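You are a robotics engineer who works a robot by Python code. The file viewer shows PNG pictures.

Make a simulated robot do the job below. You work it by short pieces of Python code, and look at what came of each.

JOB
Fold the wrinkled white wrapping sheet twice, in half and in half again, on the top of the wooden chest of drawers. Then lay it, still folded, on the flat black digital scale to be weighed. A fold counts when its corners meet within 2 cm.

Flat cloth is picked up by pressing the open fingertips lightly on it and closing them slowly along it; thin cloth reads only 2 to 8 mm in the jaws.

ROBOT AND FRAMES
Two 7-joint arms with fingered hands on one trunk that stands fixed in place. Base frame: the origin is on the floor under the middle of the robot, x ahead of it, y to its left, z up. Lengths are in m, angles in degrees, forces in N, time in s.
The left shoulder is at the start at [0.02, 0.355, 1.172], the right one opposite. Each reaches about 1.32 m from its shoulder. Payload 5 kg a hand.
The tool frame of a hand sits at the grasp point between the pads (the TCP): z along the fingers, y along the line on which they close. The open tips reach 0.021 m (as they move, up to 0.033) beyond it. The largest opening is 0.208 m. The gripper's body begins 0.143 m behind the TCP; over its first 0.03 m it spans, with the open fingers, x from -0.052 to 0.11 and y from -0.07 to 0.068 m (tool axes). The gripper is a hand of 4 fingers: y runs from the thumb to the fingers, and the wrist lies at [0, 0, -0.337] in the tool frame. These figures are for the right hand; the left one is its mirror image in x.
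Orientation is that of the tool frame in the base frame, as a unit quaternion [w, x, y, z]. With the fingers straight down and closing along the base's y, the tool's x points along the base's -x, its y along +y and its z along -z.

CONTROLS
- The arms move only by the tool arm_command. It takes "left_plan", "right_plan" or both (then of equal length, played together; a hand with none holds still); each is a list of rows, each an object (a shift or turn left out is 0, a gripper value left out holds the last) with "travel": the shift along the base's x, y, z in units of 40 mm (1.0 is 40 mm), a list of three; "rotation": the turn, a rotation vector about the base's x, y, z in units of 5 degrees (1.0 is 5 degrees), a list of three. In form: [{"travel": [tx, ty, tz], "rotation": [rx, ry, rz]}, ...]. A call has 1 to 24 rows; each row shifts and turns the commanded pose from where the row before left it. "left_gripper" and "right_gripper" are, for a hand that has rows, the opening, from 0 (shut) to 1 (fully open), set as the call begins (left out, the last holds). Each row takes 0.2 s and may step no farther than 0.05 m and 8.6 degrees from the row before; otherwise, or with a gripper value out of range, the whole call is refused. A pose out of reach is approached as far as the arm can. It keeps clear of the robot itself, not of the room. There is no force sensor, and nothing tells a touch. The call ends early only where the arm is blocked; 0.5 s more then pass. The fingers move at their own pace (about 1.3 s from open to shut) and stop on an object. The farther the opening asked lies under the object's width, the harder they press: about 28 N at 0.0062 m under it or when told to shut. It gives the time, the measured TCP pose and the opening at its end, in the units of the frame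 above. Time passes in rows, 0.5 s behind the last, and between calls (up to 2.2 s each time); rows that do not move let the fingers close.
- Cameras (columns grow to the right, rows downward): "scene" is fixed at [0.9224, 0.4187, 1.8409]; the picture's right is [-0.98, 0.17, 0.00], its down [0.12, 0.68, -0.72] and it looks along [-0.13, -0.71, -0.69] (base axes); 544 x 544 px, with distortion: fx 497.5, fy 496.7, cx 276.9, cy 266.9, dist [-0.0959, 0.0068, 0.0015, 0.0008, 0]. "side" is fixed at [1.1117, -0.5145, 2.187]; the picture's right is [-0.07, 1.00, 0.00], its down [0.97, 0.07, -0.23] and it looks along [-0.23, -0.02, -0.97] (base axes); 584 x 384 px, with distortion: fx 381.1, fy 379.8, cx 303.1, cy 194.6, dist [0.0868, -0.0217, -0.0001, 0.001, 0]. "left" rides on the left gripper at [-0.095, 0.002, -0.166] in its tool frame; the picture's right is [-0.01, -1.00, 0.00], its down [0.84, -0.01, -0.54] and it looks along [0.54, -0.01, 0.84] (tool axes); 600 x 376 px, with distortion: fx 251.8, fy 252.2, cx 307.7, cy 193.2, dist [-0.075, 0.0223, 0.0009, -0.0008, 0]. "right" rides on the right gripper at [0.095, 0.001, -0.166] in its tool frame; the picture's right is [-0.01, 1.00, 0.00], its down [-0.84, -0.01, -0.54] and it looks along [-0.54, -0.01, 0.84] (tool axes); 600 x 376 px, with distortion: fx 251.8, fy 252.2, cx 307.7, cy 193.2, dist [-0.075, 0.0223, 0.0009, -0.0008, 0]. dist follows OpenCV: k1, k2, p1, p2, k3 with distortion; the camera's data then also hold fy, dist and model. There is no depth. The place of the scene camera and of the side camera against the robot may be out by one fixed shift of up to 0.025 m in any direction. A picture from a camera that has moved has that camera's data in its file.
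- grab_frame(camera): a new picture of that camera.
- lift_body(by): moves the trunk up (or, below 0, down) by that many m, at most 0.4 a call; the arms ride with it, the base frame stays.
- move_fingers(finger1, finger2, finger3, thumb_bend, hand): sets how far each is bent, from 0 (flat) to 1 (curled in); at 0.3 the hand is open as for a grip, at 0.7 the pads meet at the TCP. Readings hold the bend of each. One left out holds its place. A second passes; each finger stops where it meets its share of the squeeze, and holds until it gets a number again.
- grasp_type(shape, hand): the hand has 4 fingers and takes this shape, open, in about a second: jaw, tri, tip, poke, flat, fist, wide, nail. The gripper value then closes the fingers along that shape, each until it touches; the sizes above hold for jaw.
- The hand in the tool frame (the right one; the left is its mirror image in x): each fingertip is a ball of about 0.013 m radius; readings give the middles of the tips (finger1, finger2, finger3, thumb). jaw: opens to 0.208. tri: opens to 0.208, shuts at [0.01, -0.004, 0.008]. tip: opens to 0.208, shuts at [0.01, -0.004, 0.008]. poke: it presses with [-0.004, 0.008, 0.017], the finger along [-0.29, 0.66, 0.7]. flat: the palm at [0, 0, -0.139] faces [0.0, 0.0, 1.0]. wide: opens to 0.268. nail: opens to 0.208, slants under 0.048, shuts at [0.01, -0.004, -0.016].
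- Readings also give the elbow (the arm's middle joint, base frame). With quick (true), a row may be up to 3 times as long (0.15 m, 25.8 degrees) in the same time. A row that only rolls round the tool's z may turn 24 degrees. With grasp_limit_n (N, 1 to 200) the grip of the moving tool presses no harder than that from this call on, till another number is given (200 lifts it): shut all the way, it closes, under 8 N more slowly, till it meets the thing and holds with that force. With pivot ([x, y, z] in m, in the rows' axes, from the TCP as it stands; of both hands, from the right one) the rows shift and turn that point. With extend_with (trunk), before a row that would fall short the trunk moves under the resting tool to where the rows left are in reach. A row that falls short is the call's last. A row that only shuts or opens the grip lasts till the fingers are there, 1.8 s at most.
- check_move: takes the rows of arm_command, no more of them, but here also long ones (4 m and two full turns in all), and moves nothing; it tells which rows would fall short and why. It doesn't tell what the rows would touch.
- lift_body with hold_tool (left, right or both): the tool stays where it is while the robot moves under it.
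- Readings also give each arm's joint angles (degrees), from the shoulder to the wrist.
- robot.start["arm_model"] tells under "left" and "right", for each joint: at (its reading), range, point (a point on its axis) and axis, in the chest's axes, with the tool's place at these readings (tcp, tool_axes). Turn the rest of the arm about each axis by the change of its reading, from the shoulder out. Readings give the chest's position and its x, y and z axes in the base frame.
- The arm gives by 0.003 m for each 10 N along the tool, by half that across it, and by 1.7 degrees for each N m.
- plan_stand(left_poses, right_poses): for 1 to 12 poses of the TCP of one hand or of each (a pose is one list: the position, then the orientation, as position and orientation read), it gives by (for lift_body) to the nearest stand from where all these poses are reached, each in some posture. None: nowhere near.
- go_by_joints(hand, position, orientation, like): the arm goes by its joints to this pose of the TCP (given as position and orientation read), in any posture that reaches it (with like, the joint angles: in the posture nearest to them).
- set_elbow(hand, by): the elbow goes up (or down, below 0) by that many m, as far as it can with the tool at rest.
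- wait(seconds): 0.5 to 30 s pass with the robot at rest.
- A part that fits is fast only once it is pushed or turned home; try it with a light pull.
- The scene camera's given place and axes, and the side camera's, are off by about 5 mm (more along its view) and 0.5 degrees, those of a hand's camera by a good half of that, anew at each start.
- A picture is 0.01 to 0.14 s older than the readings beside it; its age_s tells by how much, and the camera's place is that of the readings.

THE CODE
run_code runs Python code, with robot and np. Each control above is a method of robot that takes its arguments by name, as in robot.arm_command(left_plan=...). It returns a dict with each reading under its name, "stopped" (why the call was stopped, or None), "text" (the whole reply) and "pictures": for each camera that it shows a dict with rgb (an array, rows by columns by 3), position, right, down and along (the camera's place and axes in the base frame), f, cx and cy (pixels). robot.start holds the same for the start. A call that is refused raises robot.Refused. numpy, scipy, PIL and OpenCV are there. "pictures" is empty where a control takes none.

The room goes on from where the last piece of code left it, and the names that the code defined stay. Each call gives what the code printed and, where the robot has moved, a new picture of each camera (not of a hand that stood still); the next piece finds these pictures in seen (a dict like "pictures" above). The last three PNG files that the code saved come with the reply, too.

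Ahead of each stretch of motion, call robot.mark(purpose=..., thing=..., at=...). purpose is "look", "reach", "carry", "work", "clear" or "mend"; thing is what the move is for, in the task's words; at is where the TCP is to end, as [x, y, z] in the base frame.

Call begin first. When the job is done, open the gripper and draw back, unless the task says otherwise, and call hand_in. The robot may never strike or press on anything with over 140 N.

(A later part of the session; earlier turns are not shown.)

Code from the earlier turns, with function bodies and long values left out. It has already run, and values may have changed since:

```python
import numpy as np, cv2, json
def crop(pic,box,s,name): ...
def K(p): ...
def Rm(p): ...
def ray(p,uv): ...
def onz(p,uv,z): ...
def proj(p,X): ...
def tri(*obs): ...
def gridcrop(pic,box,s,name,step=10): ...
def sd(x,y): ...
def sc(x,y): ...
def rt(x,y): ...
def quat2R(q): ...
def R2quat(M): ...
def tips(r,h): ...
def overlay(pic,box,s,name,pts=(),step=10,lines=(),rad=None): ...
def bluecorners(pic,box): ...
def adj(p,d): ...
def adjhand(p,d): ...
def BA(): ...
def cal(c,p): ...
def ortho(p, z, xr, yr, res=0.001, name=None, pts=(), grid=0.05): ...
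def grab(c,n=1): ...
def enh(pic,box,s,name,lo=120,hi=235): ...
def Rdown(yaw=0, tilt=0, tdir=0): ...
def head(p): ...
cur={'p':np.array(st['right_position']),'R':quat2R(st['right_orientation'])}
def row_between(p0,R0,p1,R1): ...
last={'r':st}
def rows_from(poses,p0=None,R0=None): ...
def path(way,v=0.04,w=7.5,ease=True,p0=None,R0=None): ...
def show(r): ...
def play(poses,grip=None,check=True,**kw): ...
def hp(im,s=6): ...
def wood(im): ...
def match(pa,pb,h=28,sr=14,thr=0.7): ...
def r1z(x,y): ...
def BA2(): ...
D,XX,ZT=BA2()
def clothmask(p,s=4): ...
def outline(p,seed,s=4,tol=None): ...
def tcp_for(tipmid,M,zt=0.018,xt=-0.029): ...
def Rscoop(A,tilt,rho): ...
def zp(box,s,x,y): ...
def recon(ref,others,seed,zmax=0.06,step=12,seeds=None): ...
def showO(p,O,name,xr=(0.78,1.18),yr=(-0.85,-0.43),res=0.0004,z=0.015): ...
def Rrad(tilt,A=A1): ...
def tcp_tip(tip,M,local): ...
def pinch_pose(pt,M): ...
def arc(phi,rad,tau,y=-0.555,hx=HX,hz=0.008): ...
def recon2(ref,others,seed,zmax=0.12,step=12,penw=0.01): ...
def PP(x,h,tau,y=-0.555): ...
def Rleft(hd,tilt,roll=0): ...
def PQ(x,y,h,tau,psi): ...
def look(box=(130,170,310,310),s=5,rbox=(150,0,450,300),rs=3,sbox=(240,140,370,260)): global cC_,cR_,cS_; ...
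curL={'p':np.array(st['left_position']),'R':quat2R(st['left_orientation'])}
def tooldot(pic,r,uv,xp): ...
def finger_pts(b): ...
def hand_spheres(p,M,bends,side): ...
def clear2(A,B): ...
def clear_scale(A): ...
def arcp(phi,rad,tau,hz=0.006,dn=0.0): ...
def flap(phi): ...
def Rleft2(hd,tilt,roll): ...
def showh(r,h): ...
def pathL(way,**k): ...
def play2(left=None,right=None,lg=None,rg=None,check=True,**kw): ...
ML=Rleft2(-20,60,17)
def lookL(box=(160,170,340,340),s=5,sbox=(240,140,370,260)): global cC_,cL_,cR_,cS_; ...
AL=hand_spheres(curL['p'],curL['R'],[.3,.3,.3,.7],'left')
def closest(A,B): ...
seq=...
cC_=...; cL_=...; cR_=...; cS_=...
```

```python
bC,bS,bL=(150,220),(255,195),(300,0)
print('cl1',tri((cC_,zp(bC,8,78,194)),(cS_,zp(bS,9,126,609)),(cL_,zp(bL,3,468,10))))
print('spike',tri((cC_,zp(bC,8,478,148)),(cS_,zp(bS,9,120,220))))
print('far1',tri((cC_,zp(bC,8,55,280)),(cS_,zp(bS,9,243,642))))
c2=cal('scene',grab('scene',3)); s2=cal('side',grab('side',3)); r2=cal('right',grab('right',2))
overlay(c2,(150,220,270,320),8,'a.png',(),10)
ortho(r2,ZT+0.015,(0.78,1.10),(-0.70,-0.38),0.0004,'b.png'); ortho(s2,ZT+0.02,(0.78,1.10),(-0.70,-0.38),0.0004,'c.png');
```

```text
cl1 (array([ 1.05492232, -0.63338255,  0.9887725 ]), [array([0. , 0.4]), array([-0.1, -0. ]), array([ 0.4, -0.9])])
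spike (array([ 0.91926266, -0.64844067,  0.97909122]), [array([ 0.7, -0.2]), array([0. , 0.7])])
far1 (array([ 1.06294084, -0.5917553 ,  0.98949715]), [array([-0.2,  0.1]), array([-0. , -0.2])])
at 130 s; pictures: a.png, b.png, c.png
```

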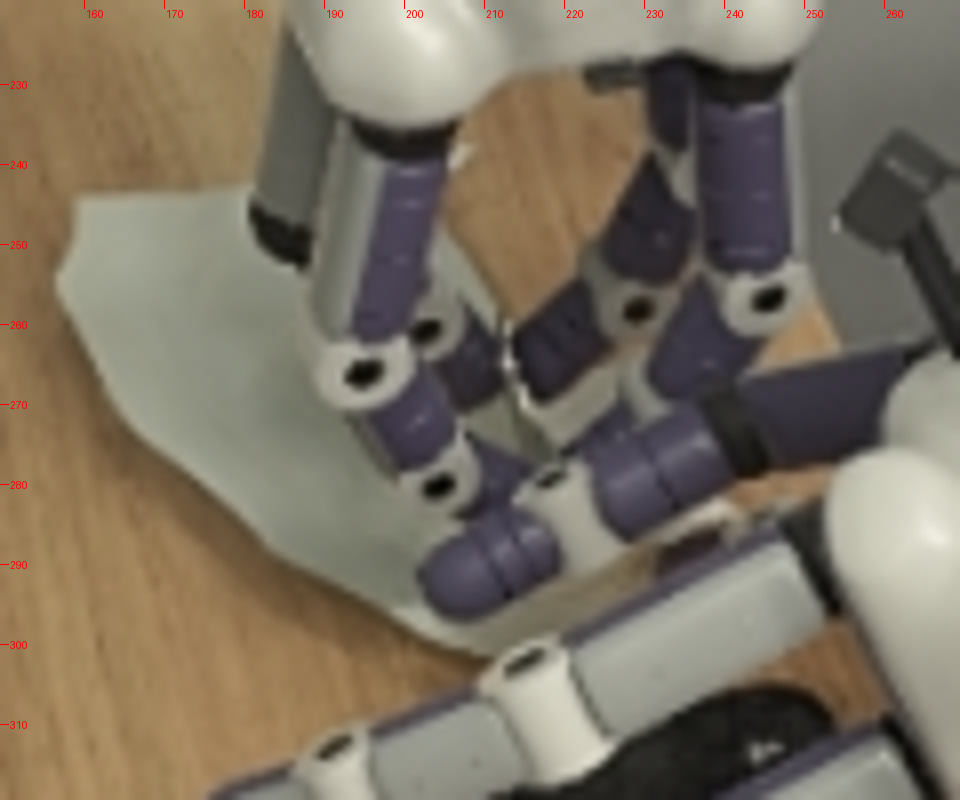

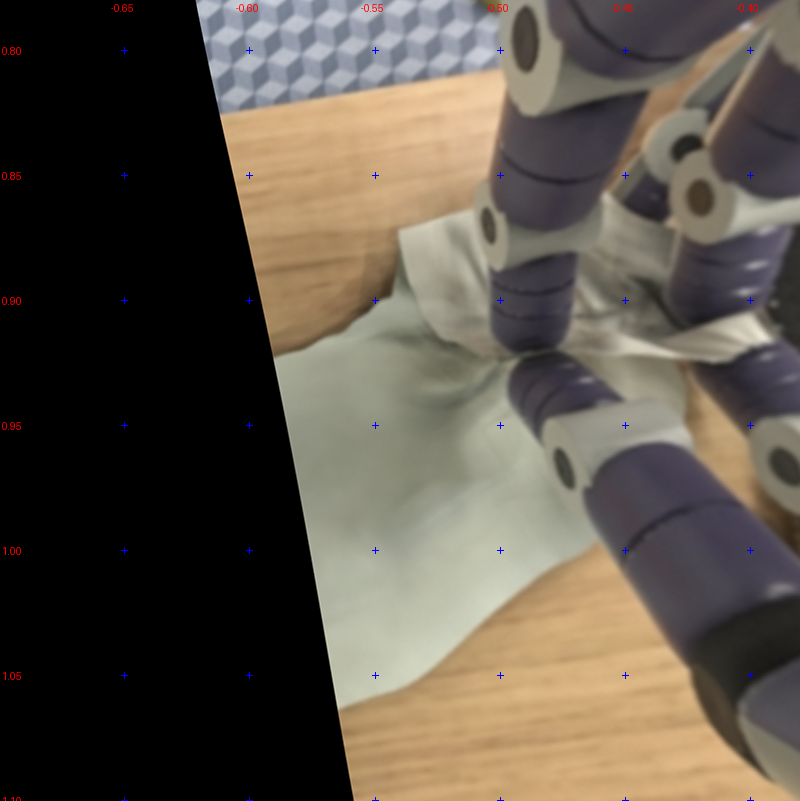

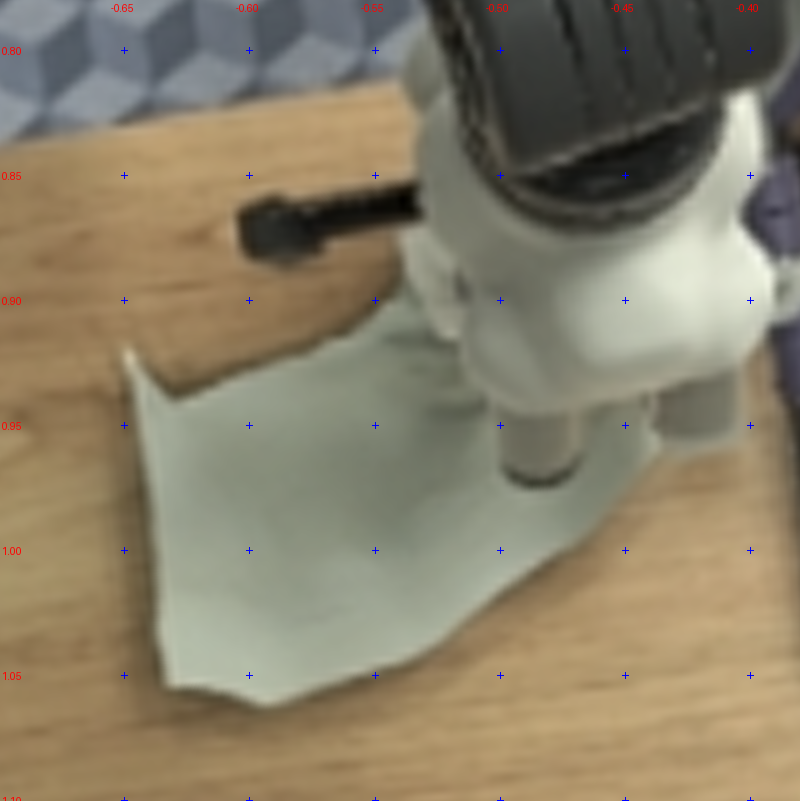

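```python
poses=path([PQ(0.895,-0.479,0.088,3,15),PQ(0.868,-0.485,0.108,-1,16)],v=0.015)
robot.mark(purpose='mend',thing='wrinkled white wrapping sheet',at=poses[-1][0].tolist())
for p,M in poses: print(p.round(3),closest(AL,hand_spheres(p,M,[.7]*4,'right'))[0])
r=play2(right=poses)
lookL(); overlay(cR_,(150,20,400,260),4,'b.png',(),20)
```

```text
[ 0.911 -0.474  1.027] 0.013
[ 0.903 -0.476  1.037] 0.012
[ 0.895 -0.479  1.047] 0.014
[ 0.885 -0.482  1.056] 0.016
[ 0.874 -0.484  1.064] 0.018
[ 0.868 -0.485  1.067] 0.019
right t 132.0 stopped None p [0.8694, -0.4843, 1.0682] err mm [1.3 0.7 1. ] rot err [ 0.3 -0.3  0. ] gap 0.0
  joints [-62.3, 146.3, 63.2, 58.0, -65.2, 94.1, 3.7] elbow [0.4209, -0.6111, 1.3604] bend [0.69, 0.71, 0.69, 0.7]
  tips [[0.8633, -0.5162, 1.0599], [0.8535, -0.4583, 1.0588], [0.8757, -0.4528, 1.0592], [0.888, -0.5102, 1.0592]]
at 133 s; pictures: scene, right, side, a.png, c.png, b.png
```

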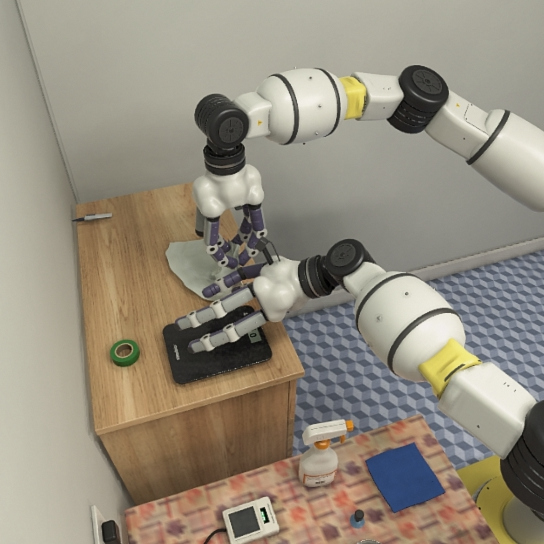

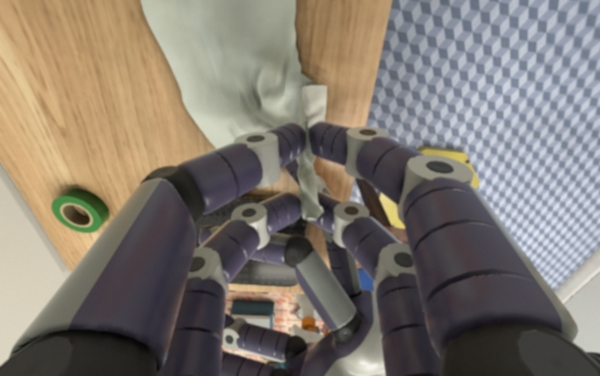

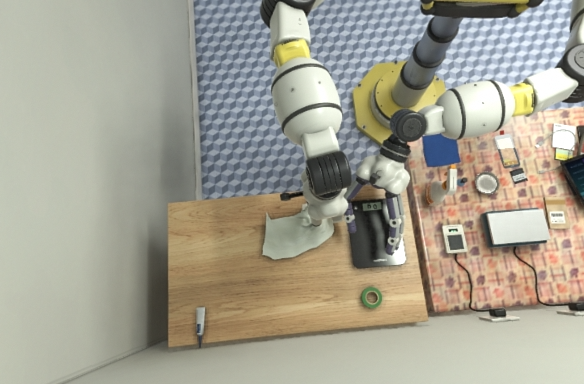

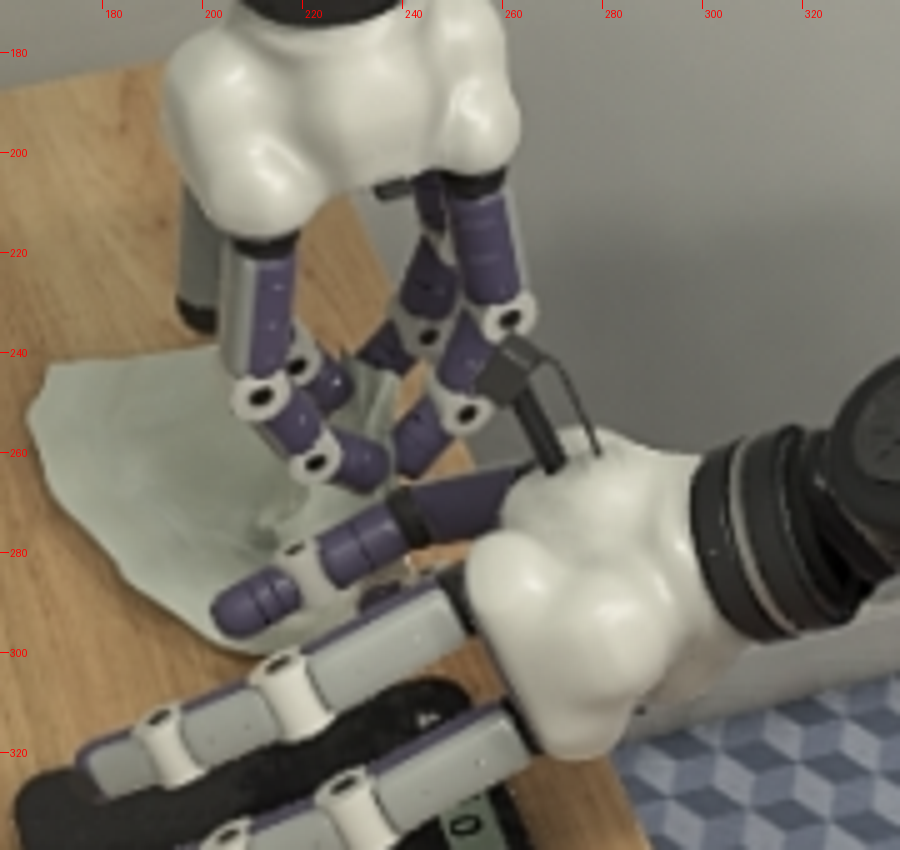

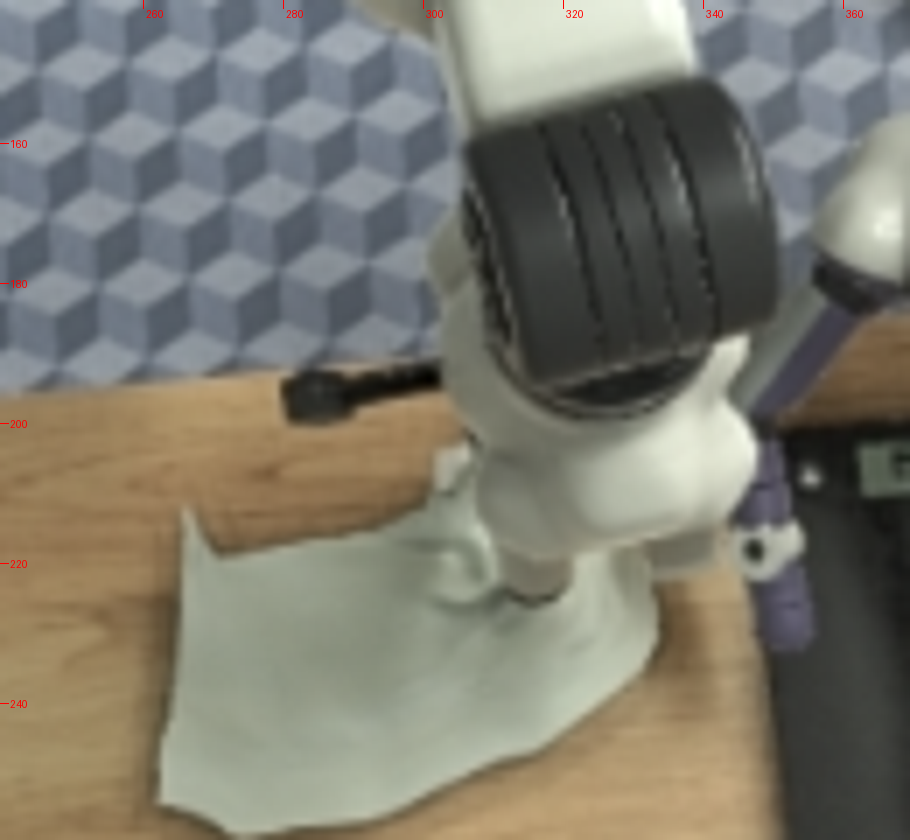

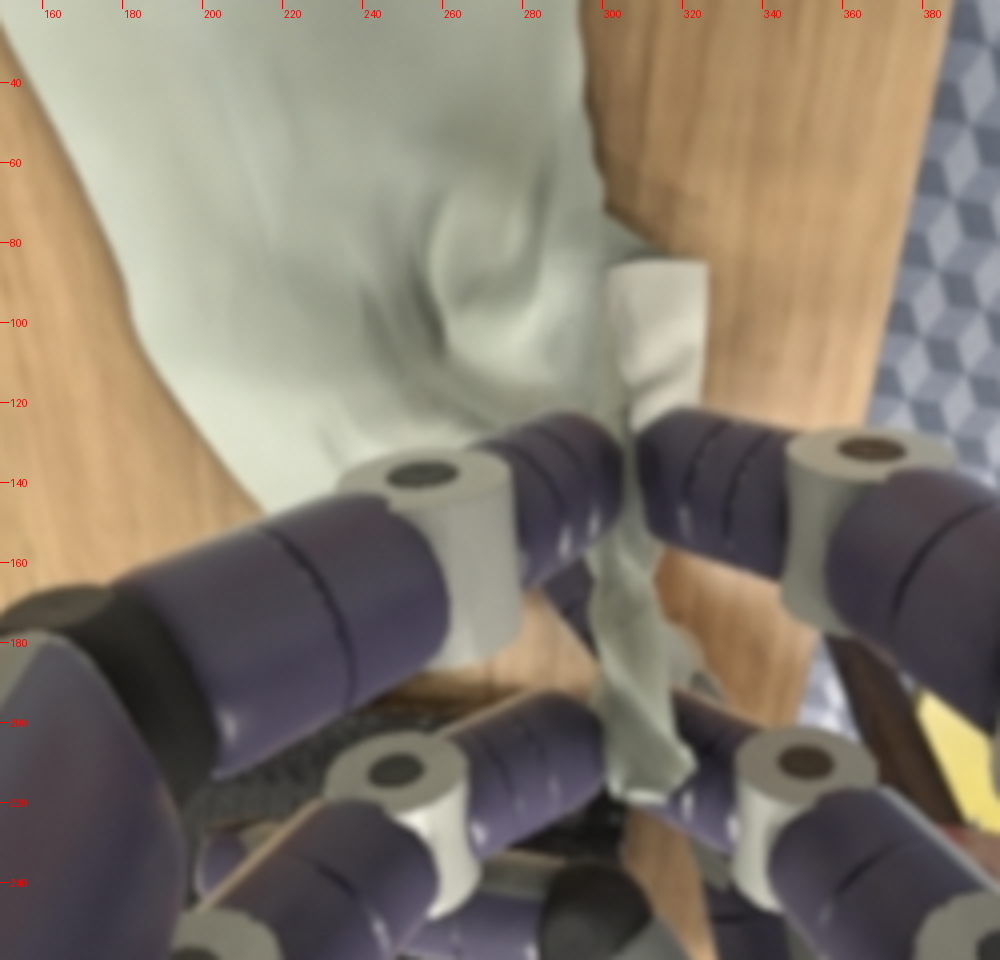

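```python
bC,bS=(160,170),(240,140)
def frame_from(cl1,spike):
    a=np.degrees(np.arctan2(cl1[1]-spike[1],cl1[0]-spike[0]))+4.4+6.8
    u=np.array([np.cos(np.radians(a)),np.sin(np.radians(a))]); n=np.array([-u[1],u[0]])
    return a,cl1[:2]-0.116*u+0.12*n,u,n
cl1,e1=tri((cC_,zp(bC,5,47,365)),(cS_,zp(bS,7,157,802))); print(cl1,e1)
spike=onz(cS_,zp(bS,7,185,503),ZT+0.03); print(spike)
a,cen,u_,n_=frame_from(cl1,spike); print(a,cen)
UN=lambda u,n: cen+u*u_+n*n_
print('hinge',UN(-0.009,0.11),UN(-0.009,0.065),UN(-0.009,0.02),'K2',UN(0.085,0.112))
ortho(cR_,ZT+0.015,(0.78,1.10),(-0.70,-0.38),0.0004,'b.png',pts=[UN(-0.009,0.11),UN(-0.009,0.02),UN(0.085,0.112),UN(0.008,0.012)]); ortho(cS_,ZT+0.02,(0.78,1.10),(-0.70,-0.38),0.0004,'c.png',pts=[UN(-0.009,0.11),UN(-0.009,0.02),UN(0.085,0.112),UN(0.008,0.012)]);
F2=np.array([0.029,0.117,0.008])
for hd in (-68,-75,-82):
  for tilt in (72,78,84):
    for roll in (0,-15):
      M=Rleft2(hd,tilt,roll); p=np.array([0.874,-0.497,ZT+0.0145])-M@F2
      rr=robot.plan_stand(left_poses=[list(p)+R2quat(M)])['by']
      A=hand_spheres(p,M,[.7,.3,.3,.3],'left')
      q=A[0]; edge=0.7512+(-0.202-q[:,1])*0.1653
      dt=np.hypot(np.maximum(edge-q[:,0],0),np.maximum(q[:,2]-ZT,0))-A[1]
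      print(hd,tilt,roll,p.round(3),rr,'scale',round(clear_scale(A),3),'chest',round(dt[A[2]!=1].min(),3),'right',closest(A,hand_spheres(cur['p'],cur['R'],[.7]*4,'right'))[0],closest(A,hand_spheres(*PQ(0.95,-0.47,0.025,10,16),[.7]*4,'right'))[0])
```

```text
[ 1.03099654 -0.65792492  0.97055637] [array([ 0.3, -0.1]), array([0. , 0.3])]
[ 0.89305972 -0.65698221  0.98122162]
10.808427846682859 [ 0.89455132 -0.56180675]
hinge [ 0.86508314 -0.45544592] [ 0.87352181 -0.4996476 ] [ 0.88196047 -0.54384929] K2 [ 0.9570405  -0.43585397]
-68 72 0 [ 0.766 -0.542  0.996] 0.0 scale 0.021 chest 0.045 right 0.01 0.013
-68 72 -15 [ 0.78  -0.546  1.024] 0.0 scale 0.024 chest 0.06 right -0.009 0.013
-68 78 0 [ 0.765 -0.539  0.996] -0.1 scale 0.016 chest 0.031 right 0.016 0.015
-68 78 -15 [ 0.778 -0.541  1.024] 0.0 scale 0.018 chest 0.046 right -0.002 0.015
-68 84 0 [ 0.764 -0.536  0.995] -0.1 scale 0.014 chest 0.019 right 0.022 0.017
-68 84 -15 [ 0.775 -0.535  1.025] -0.1 scale 0.014 chest 0.032 right 0.004 0.016
-75 72 0 [ 0.761 -0.529  0.996] 0.0 scale 0.014 chest 0.038 right 0.008 0.01
-75 72 -15 [ 0.775 -0.534  1.024] 0.0 scale 0.02 chest 0.056 right -0.01 0.01
-75 78 0 [ 0.761 -0.526  0.996] -0.1 scale 0.007 chest 0.022 right 0.015 0.012
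-75 78 -15 [ 0.773 -0.528  1.024] 0.0 scale 0.012 chest 0.04 right -0.004 0.011
-75 84 0 [ 0.76  -0.523  0.995] -0.1 scale 0.003 chest 0.007 right 0.022 0.013
-75 84 -15 [ 0.772 -0.523  1.025] -0.1 scale 0.005 chest 0.024 right 0.002 0.013
-82 72 0 [ 0.758 -0.515  0.996] 0.0 scale 0.01 chest 0.035 right 0.007 0.007
-82 72 -15 [ 0.771 -0.522  1.024] 0.0 scale 0.016 chest 0.054 right -0.012 0.006
-82 78 0 [ 0.758 -0.512  0.996] -0.1 scale 0.001 chest 0.018 right 0.014 0.008
-82 78 -15 [ 0.77  -0.516  1.024] 0.0 scale 0.007 chest 0.038 right -0.006 0.008
-82 84 0 [ 0.757 -0.508  0.995] -0.1 scale -0.005 chest 0.001 right 0.021 0.01
-82 84 -15 [ 0.769 -0.51   1.025] -0.1 scale -0.002 chest 0.021 right 0.0 0.01
at 138 s; pictures: scene, side, b.png, c.png
```

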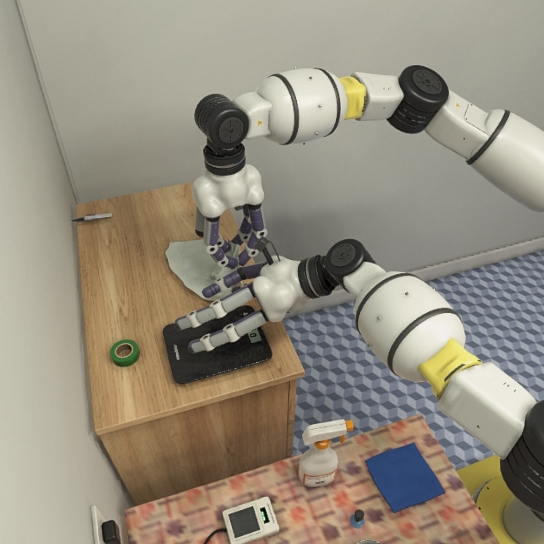

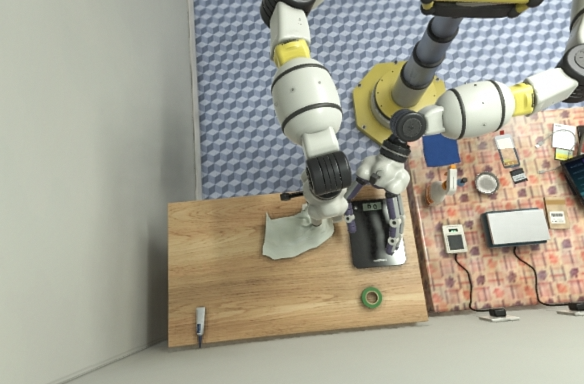

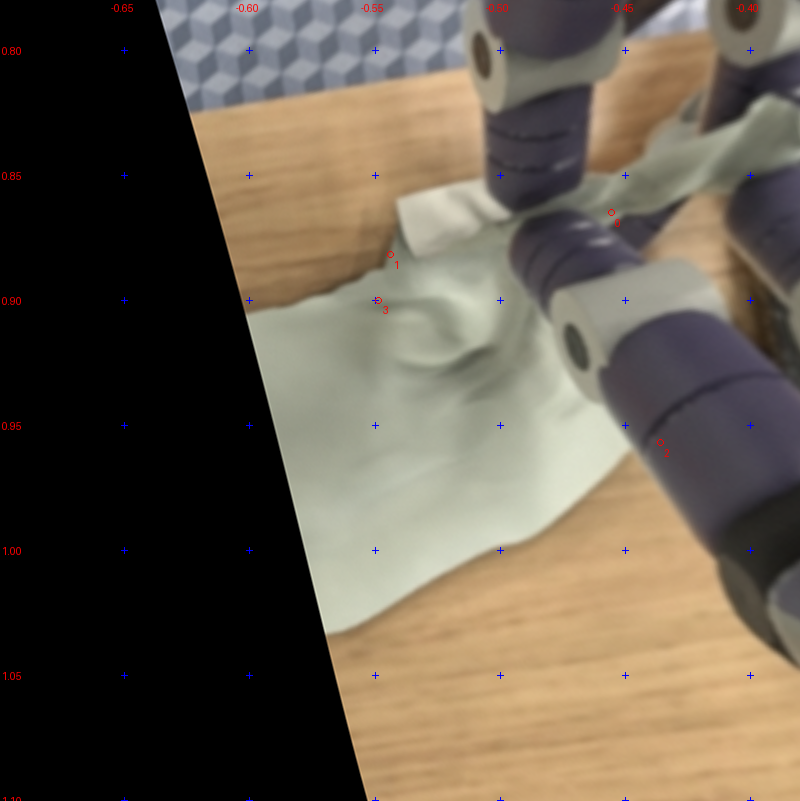

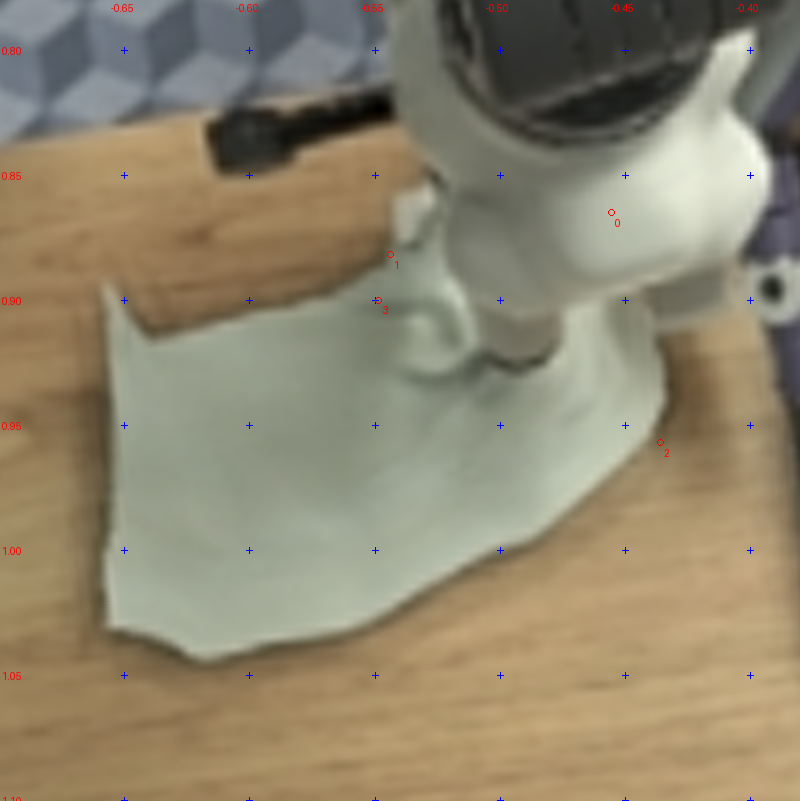

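```python
def clear_chest(A,skip=None):
    q=A[0]; edge=0.7512+(-0.202-q[:,1])*0.1653; ly=-0.202+(q[:,0]-0.7512)*0.167
    dt=np.sqrt(np.maximum(edge-q[:,0],0)**2+np.maximum(q[:,1]-ly,0)**2+np.maximum(q[:,2]-ZT,0)**2)-A[1]
    return dt[A[2]!=skip].min() if skip is not None else dt.min()
MM=Rleft2(-77,70,6); md=np.array([np.cos(np.radians(-77)),np.sin(np.radians(-77)),0])
def L2(tip,M=MM): return (np.array(tip)-M@F2,M)
tipM=np.array([0.900,-0.492,ZT+0.0135])
hov=tipM+[0,0,0.028]
way=[(curL['p']+[-0.008,0.012,0.006],ML),(np.array([0.895,-0.318,1.05]),ML),(np.array([0.80,-0.335,1.055]),Rleft2(-48,66,11)),L2(hov-0.085*md+[0,0,0.022]),L2(hov)]
posesL=pathL(way,v=0.03)
Bn=hand_spheres(cur['p'],cur['R'],[.7]*4,'right')
FL=(np.array([[0.852,-0.445,ZT+h] for h in (0.02,0.04,0.06,0.08,0.1,0.12)]+[[0.862,-0.49,ZT+h] for h in (0.02,0.04,0.06,0.08,0.1)]),np.zeros(11))
for p,M in posesL:
    A=hand_spheres(p,M,[.7,.3,.3,.7],'left'); print(p.round(3),'right',round(clear2(A,Bn),3),'flap',round(clear2(A,FL),3),'scale',round(clear_scale(A),3),'chest',round(clear_chest(A),3))
A=hand_spheres(*L2(tipM),[.7,.3,.3,.7],'left'); print('final',round(clear_scale(A),3),round(clear_chest(A,1),3))
print(robot.check_move(left_plan=rows_from(posesL+[L2(tipM)],curL['p'],curL['R']))['text'])
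```

```text
[ 0.921 -0.349  1.026] right 0.029 flap -0.002 scale 0.012 chest 0.004
[ 0.906 -0.326  1.042] right 0.049 flap 0.018 scale 0.007 chest 0.021
[ 0.888 -0.318  1.051] right 0.06 flap 0.034 scale 0.009 chest 0.03
[ 0.862 -0.321  1.053] right 0.072 flap 0.062 scale 0.036 chest 0.034
[ 0.832 -0.325  1.054] right 0.078 flap 0.081 scale 0.062 chest 0.047
[ 0.807 -0.332  1.055] right 0.083 flap 0.085 scale 0.06 chest 0.07
[ 0.792 -0.342  1.054] right 0.078 flap 0.087 scale 0.057 chest 0.08
[ 0.78  -0.364  1.05 ] right 0.066 flap 0.075 scale 0.05 chest 0.072
[ 0.77  -0.394  1.043] right 0.044 flap 0.063 scale 0.04 chest 0.063
[ 0.765 -0.424  1.036] right 0.025 flap 0.044 scale 0.031 chest 0.054
[ 0.765 -0.45   1.029] right 0.005 flap 0.023 scale 0.033 chest 0.047
[ 0.769 -0.477  1.022] right -0.006 flap 0.018 scale 0.033 chest 0.04
[ 0.777 -0.504  1.015] right -0.014 flap 0.012 scale 0.035 chest 0.032
[ 0.783 -0.517  1.011] right -0.021 flap 0.009 scale 0.035 chest 0.028
final 0.008 0.032
every row is in reach
left fingertips at the last pose, as now bent (base frame): [[0.899, -0.513, 1.02], [0.901, -0.493, 0.965], [0.672, -0.537, 0.942], [0.774, -0.536, 1.007]]
at 141 s; pictures: scene, side
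```

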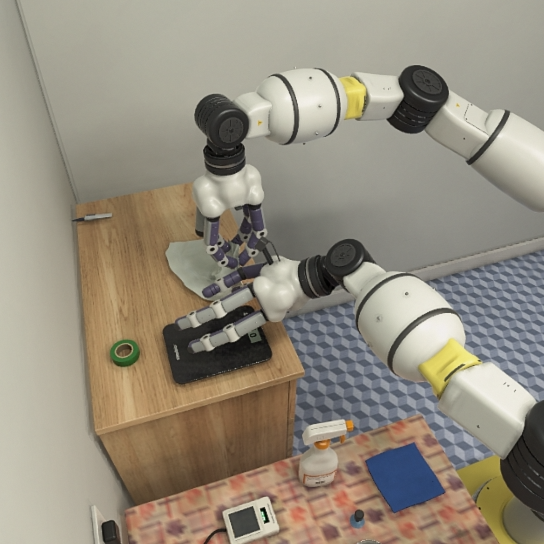

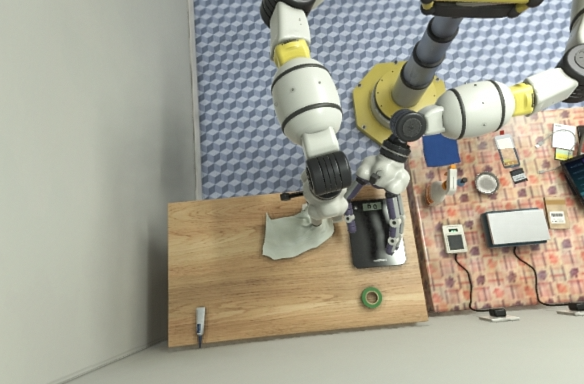

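```python
for hd,tilt,roll in [(-77,70,6),(-77,70,15),(-77,72,22),(-72,72,15),(-70,74,20),(-66,72,20)]:
    M=Rleft2(hd,tilt,roll)
    out=[]
    for hh in (0.0,0.018):
        A=hand_spheres(*L2(tipM+[0,0,hh],M),[.7,.3,.3,.7],'left')
        out.append([closest(A,hand_spheres(*q,[.7]*4,'right'))[::1] for q in (PQ(0.868,-0.485,0.108,-1,16),PQ(0.885,-0.485,0.116,1,13))])
    A=hand_spheres(*L2(tipM,M),[.7,.3,.3,.7],'left')
    print(hd,tilt,roll,'scale',round(clear_scale(A),3),'chest',round(clear_chest(A,1),3),'reach',robot.plan_stand(left_poses=[list(L2(tipM,M)[0])+R2quat(M)])['by'],[[(float(c[0]),c[1],c[3]) for c in o] for o in out])
```

```text
-77 70 6 scale 0.008 chest 0.032 reach 0.0 [[(0.001, 0, 1), (0.017, 0, 1)], [(-0.013, 0, 1), (0.001, 0, 1)]]
-77 70 15 scale 0.003 chest 0.018 reach 0.0 [[(0.014, 0, 1), (0.03, 0, 1)], [(-0.001, 0, 1), (0.013, 0, 1)]]
-77 72 22 scale -0.005 chest -0.0 reach -0.1 [[(0.025, 0, 1), (0.042, 0, 1)], [(0.011, 0, 1), (0.025, 0, 1)]]
-72 72 15 scale 0.001 chest 0.015 reach 0.0 [[(0.017, 0, 1), (0.032, 0, 1)], [(0.002, 0, 1), (0.016, 0, 1)]]
-70 74 20 scale -0.004 chest 0.004 reach -0.1 [[(0.027, 0, 1), (0.042, 0, 1)], [(0.012, 0, 1), (0.025, 0, 1)]]
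-66 72 20 scale 0.003 chest 0.011 reach -0.1 [[(0.026, 0, 1), (0.041, 0, 1)], [(0.011, 0, 1), (0.025, 0, 1)]]
at 144 s; pictures: scene, side
```

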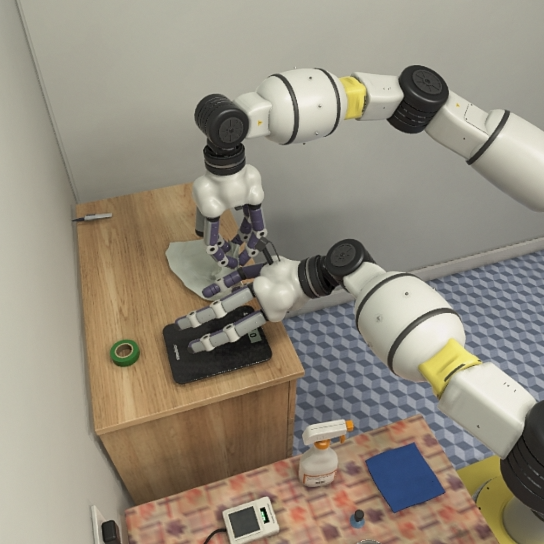

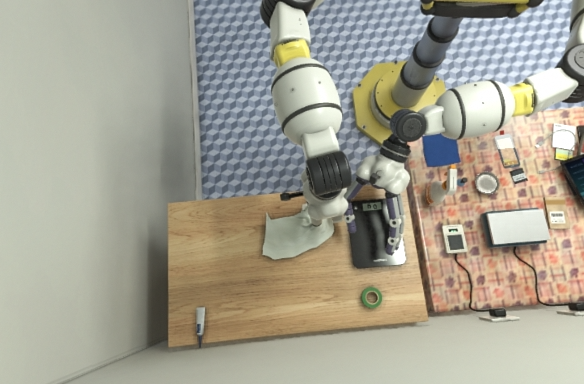

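```python
MM=Rleft2(-73,70,8); md=np.array([np.cos(np.radians(-73)),np.sin(np.radians(-73)),0])
def L2(tip,M=None):
    M=MM if M is None else M
    return (np.array(tip)-M@F2,M)
tipM=np.array([0.886,-0.502,ZT+0.0135])
way=[(curL['p']+[-0.010,0.008,0.008],ML),(np.array([0.885,-0.328,1.055]),ML),(np.array([0.80,-0.335,1.058]),Rleft2(-46,66,12)),L2(tipM-0.115*md+[0,0,0.058])]
posesL=pathL(way,v=0.03)
posesR=[(cur['p'],cur['R'])]*3+path([PQ(0.860,-0.507,0.111,0,21)],v=0.007)
for i,(p,M) in enumerate(posesL):
    Bn=hand_spheres(*posesR[min(i,len(posesR)-1)],[.7]*4,'right')
    A=hand_spheres(p,M,[.3,.3,.3,.7],'left'); print(p.round(3),'right',round(clear2(A,Bn),3),'flap',round(clear2(A,FL),3),'scale',round(clear_scale(A),3),'chest',round(clear_chest(A),3))
robot.mark(purpose='mend',thing='wrinkled white wrapping sheet',at=L2(tipM)[0].tolist())
r=play2(left=posesL,right=posesR)
r=robot.move_fingers(finger1=1.0,thumb_bend=0.3,hand='left'); last['r']=r; print(r['left_fingertips'],r['left_bend'])
```

```text
[ 0.919 -0.353  1.028] right 0.025 flap -0.006 scale 0.017 chest 0.006
[ 0.901 -0.336  1.046] right 0.039 flap 0.009 scale 0.016 chest 0.024
[ 0.881 -0.328  1.055] right 0.052 flap 0.029 scale 0.019 chest 0.034
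[ 0.858 -0.329  1.057] right 0.068 flap 0.059 scale 0.041 chest 0.037
[ 0.833 -0.331  1.058] right 0.081 flap 0.075 scale 0.066 chest 0.048
[ 0.809 -0.333  1.058] right 0.094 flap 0.083 scale 0.065 chest 0.068
[ 0.79  -0.339  1.057] right 0.101 flap 0.091 scale 0.062 chest 0.085
[ 0.772 -0.354  1.054] right 0.096 flap 0.095 scale 0.057 chest 0.08
[ 0.757 -0.378  1.049] right 0.085 flap 0.084 scale 0.049 chest 0.072
[ 0.743 -0.408  1.041] right 0.053 flap 0.042 scale 0.04 chest 0.063
[ 0.737 -0.424  1.037] right 0.036 flap 0.019 scale 0.036 chest 0.059
left t 146.6 stopped None p [0.738, -0.4237, 1.0362] err mm [ 1.2  0.3 -0.9] rot err [-0.1 -0.1  0.1] gap 0.112
  joints [101.5, 0.0, -106.9, 82.5, -125.3, 7.5, -47.0] elbow [0.5221, 0.3225, 1.2608] bend [0.3, 0.3, 0.3, 0.7]
  tips [[0.8509, -0.4129, 1.0755], [0.8527, -0.3919, 1.0218], [0.6287, -0.4495, 0.9909], [0.7294, -0.4432, 1.0598]]
right t 146.6 stopped None p [0.8623, -0.5071, 1.0694] err mm [ 2.3 -0.1 -0.8] rot err [ 0.   0.4 -0.2] gap 0.0
  joints [-62.2, 143.8, 64.2, 59.4, -66.6, 94.5, -1.6] elbow [0.4115, -0.6281, 1.3611] bend [0.69, 0.71, 0.69, 0.7]
  tips [[0.8589, -0.5394, 1.0611], [0.8444, -0.4825, 1.0599], [0.866, -0.4752, 1.0604], [0.883, -0.5314, 1.0604]]
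[[-0.0291, 0.0726, 0.0177], [0.0289, 0.1161, 0.0081], [0.0291, -0.1173, 0.0083], [-0.029, -0.0821, 0.0131]] [0.46, 0.3, 0.3, 0.38]
at 148 s; pictures: scene, right, left, side
```

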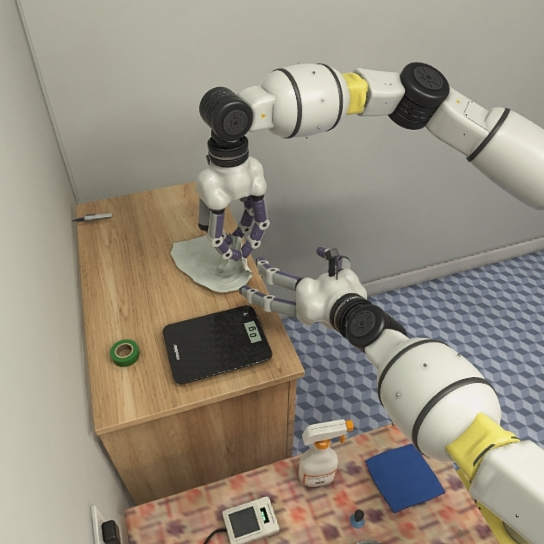

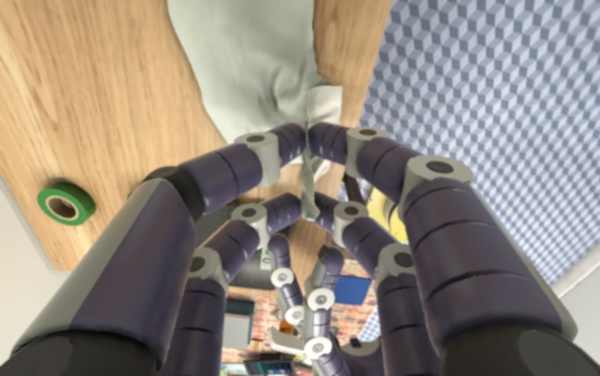

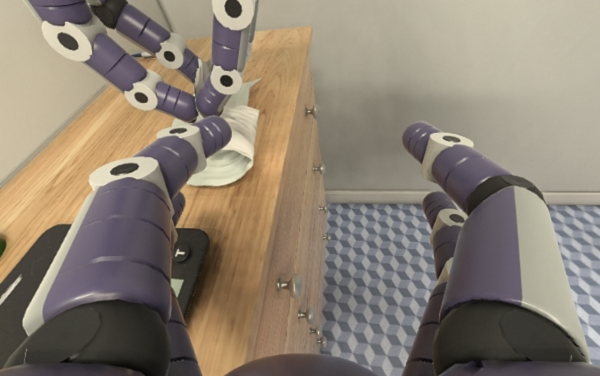

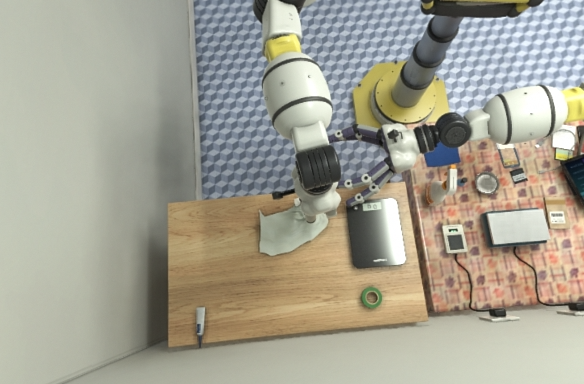

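```python
r=robot.wait(seconds=0.5); last['r']=r; print(r['left_fingertips'],r['left_bend'])
cR_,cC_,cS_,cL_=cal('right',grab('right',2)),cal('scene',grab('scene',3)),cal('side',grab('side',3)),cal('left',grab('left',2))
overlay(cC_,(160,200,300,320),7,'a.png',(),10); overlay(cL_,(100,40,400,280),4,'b.png',(),20); overlay(cS_,(250,170,370,270),8,'c.png',(),10)
```

```text
[[-0.0293, -0.0311, -0.0248], [0.0289, 0.1161, 0.0081], [0.0291, -0.1173, 0.0083], [-0.0294, -0.1253, 0.0075]] [0.86, 0.3, 0.3, 0.3]
at 152 s; pictures: scene, left, side, a.png, b.png, c.png
```

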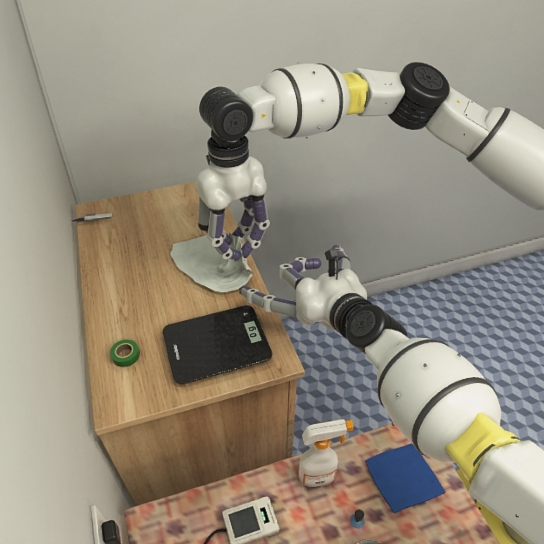

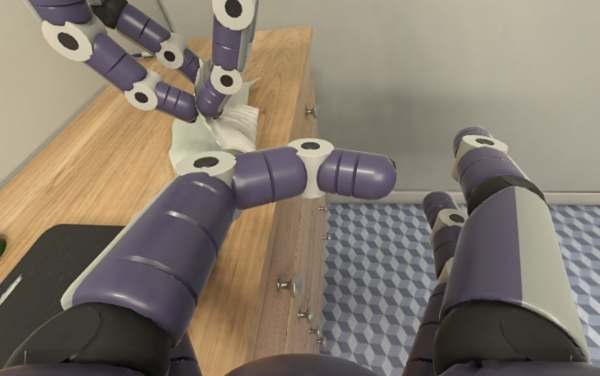

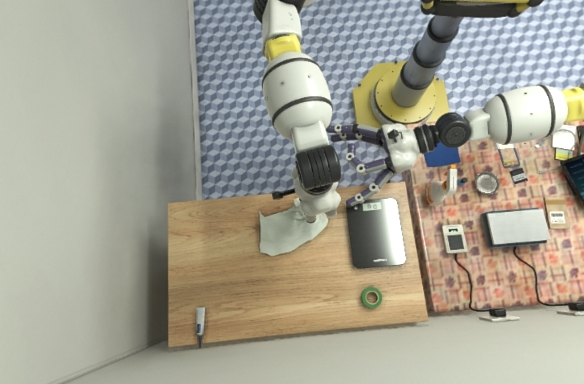

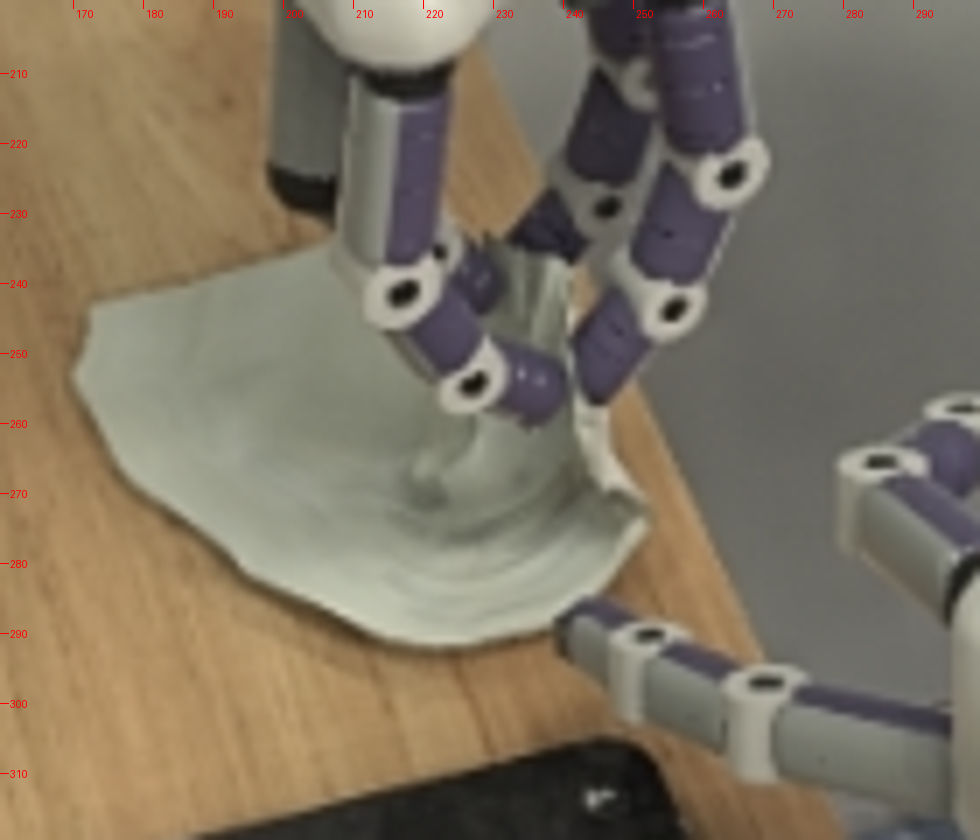

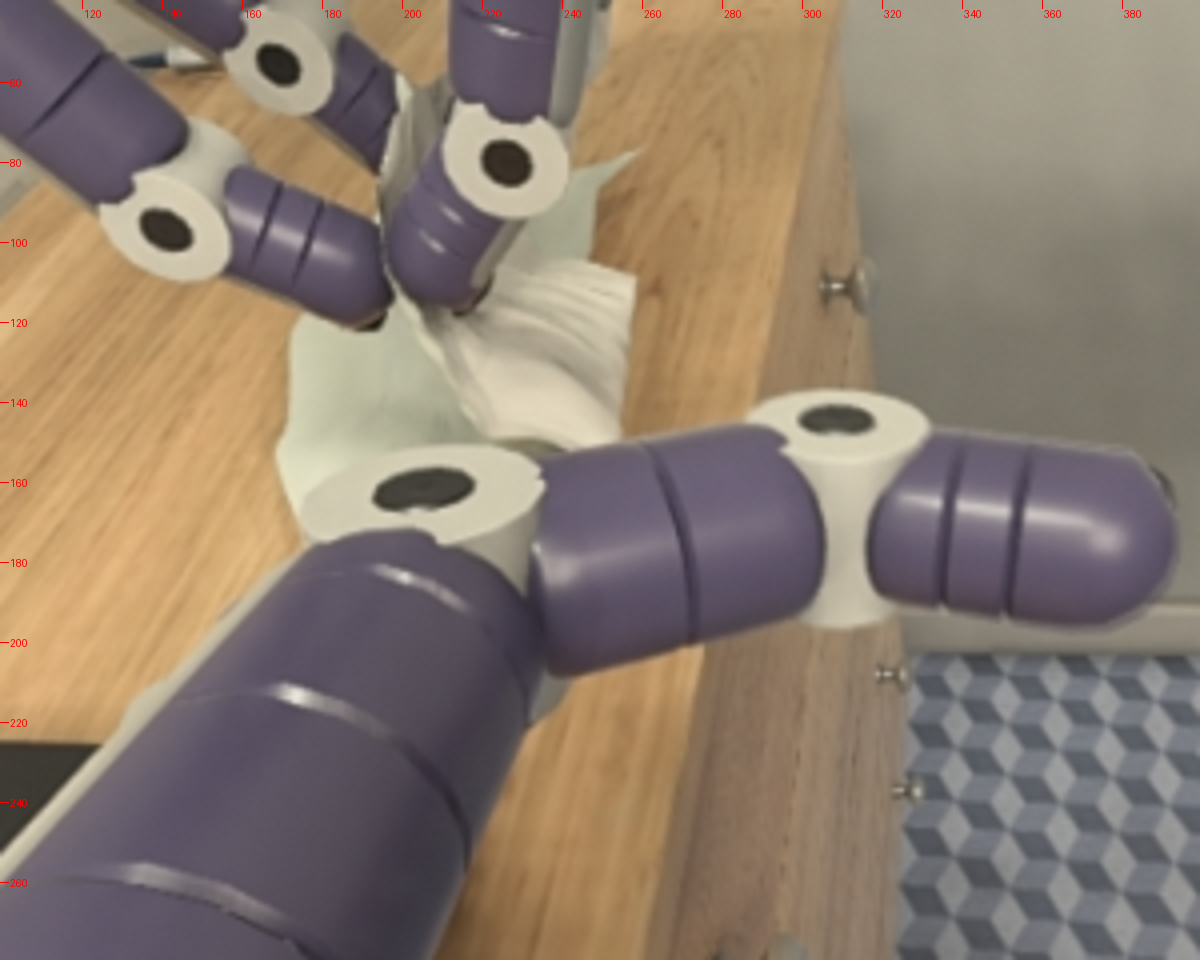

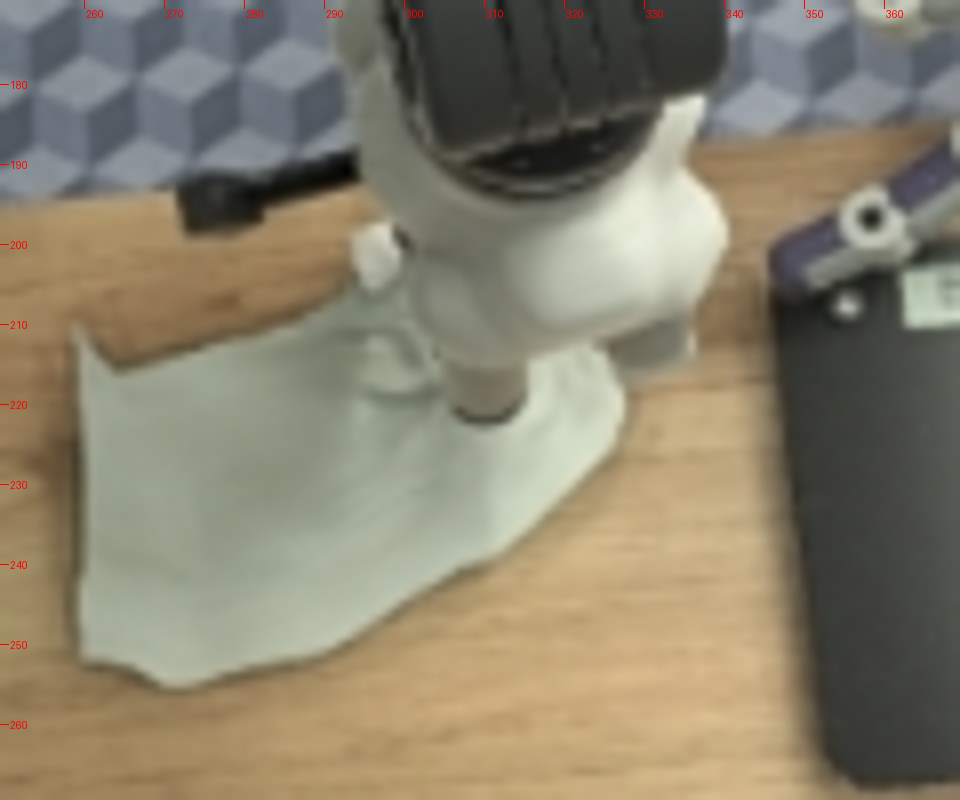

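```python
r=robot.wait(seconds=0.5); last['r']=r; print(r['left_fingertips'],r['left_bend'])
def tooldotL(pic,r,uv,xp):
    M=quat2R(r['left_orientation']); p=np.array(r['left_position'])
    o=M.T@(pic['position']-p); d=M.T@ray(pic,uv); return (o+d*(xp-o[0])/d[0]).round(4)
print('PIP',tooldotL(cL_,r,(206,161),-0.042),'DIP',tooldotL(cL_,r,(308.5,144),-0.041))
bC,bS=(160,200),(250,170)
cl1,e1=tri((cC_,zp(bC,7,90,303)),(cS_,zp(bS,8,80,660))); print('cl1',cl1,e1)
spike,e=tri((cL_,zp((100,40),4,648,146)),(cS_,zp(bS,8,74,320))); print('spike',spike,e)
print('kinkR',tri((cL_,zp((100,40),4,636,278)),(cS_,zp(bS,8,352,234))))
a,cen,u_,n_=frame_from(cl1,spike); print(a,cen)
print('mandrel',UN(0.02,0.068),'K2',UN(0.085,0.112))
# left edge: scene outline points against the earlier left-camera picture (fingers open)
Lp=cal('left',seen['left'])
overlay(cal('left',r0p) if 'r0p' in globals() else cL_,(150,90,300,220),6,'b.png',(),10)
for uv in [(400,646),(450,647),(500,641),(550,632),(610,585),(648,518),(625,490)]:
    q=zp(bC,7,*uv); print(uv,[ (h,onz(cC_,q,ZT+h/1000)[:2].round(3).tolist()) for h in (0,15,30,45,60)])
```

```text
[[-0.0294, -0.0356, -0.0705], [0.0289, 0.1161, 0.0081], [0.0291, -0.1173, 0.0083], [-0.0294, -0.1253, 0.0075]] [1.0, 0.3, 0.3, 0.3]
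PIP [-0.042   0.0493 -0.0569] DIP [-0.041  -0.0009 -0.0313]
cl1 [ 1.02355503 -0.66766526  0.95993166] [array([ 0., -0.]), array([-0.,  0.])]
spike [ 0.88922359 -0.68033139  0.97914358] [array([ 0.7, -0.4]), array([0.2, 0.4])]
kinkR (array([ 0.84770666, -0.56995149,  0.9919353 ]), [array([ 0.4, -0.2]), array([0.1, 0.2])])
16.58650144189978 [ 0.8781263  -0.58577214]
mandrel [ 0.87788264 -0.51489238] K2 [ 0.92761763 -0.45416815]
(400, 646) [(0, [0.918, -0.469]), (15, [0.918, -0.454]), (30, [0.918, -0.44]), (45, [0.918, -0.425]), (60, [0.918, -0.411])]
(450, 647) [(0, [0.9, -0.465]), (15, [0.901, -0.451]), (30, [0.901, -0.436]), (45, [0.901, -0.422]), (60, [0.902, -0.407])]
(500, 641) [(0, [0.883, -0.465]), (15, [0.883, -0.451]), (30, [0.884, -0.436]), (45, [0.884, -0.422]), (60, [0.885, -0.407])]
(550, 632) [(0, [0.864, -0.467]), (15, [0.865, -0.452]), (30, [0.866, -0.438]), (45, [0.867, -0.423]), (60, [0.868, -0.409])]
(610, 585) [(0, [0.84, -0.487]), (15, [0.841, -0.472]), (30, [0.843, -0.457]), (45, [0.844, -0.442]), (60, [0.845, -0.427])]
(648, 518) [(0, [0.822, -0.519]), (15, [0.823, -0.504]), (30, [0.825, -0.488]), (45, [0.827, -0.473]), (60, [0.828, -0.458])]
(625, 490) [(0, [0.828, -0.535]), (15, [0.83, -0.52]), (30, [0.831, -0.504]), (45, [0.833, -0.489]), (60, [0.834, -0.473])]
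at 155 s; pictures: scene, left, side, b.png
```

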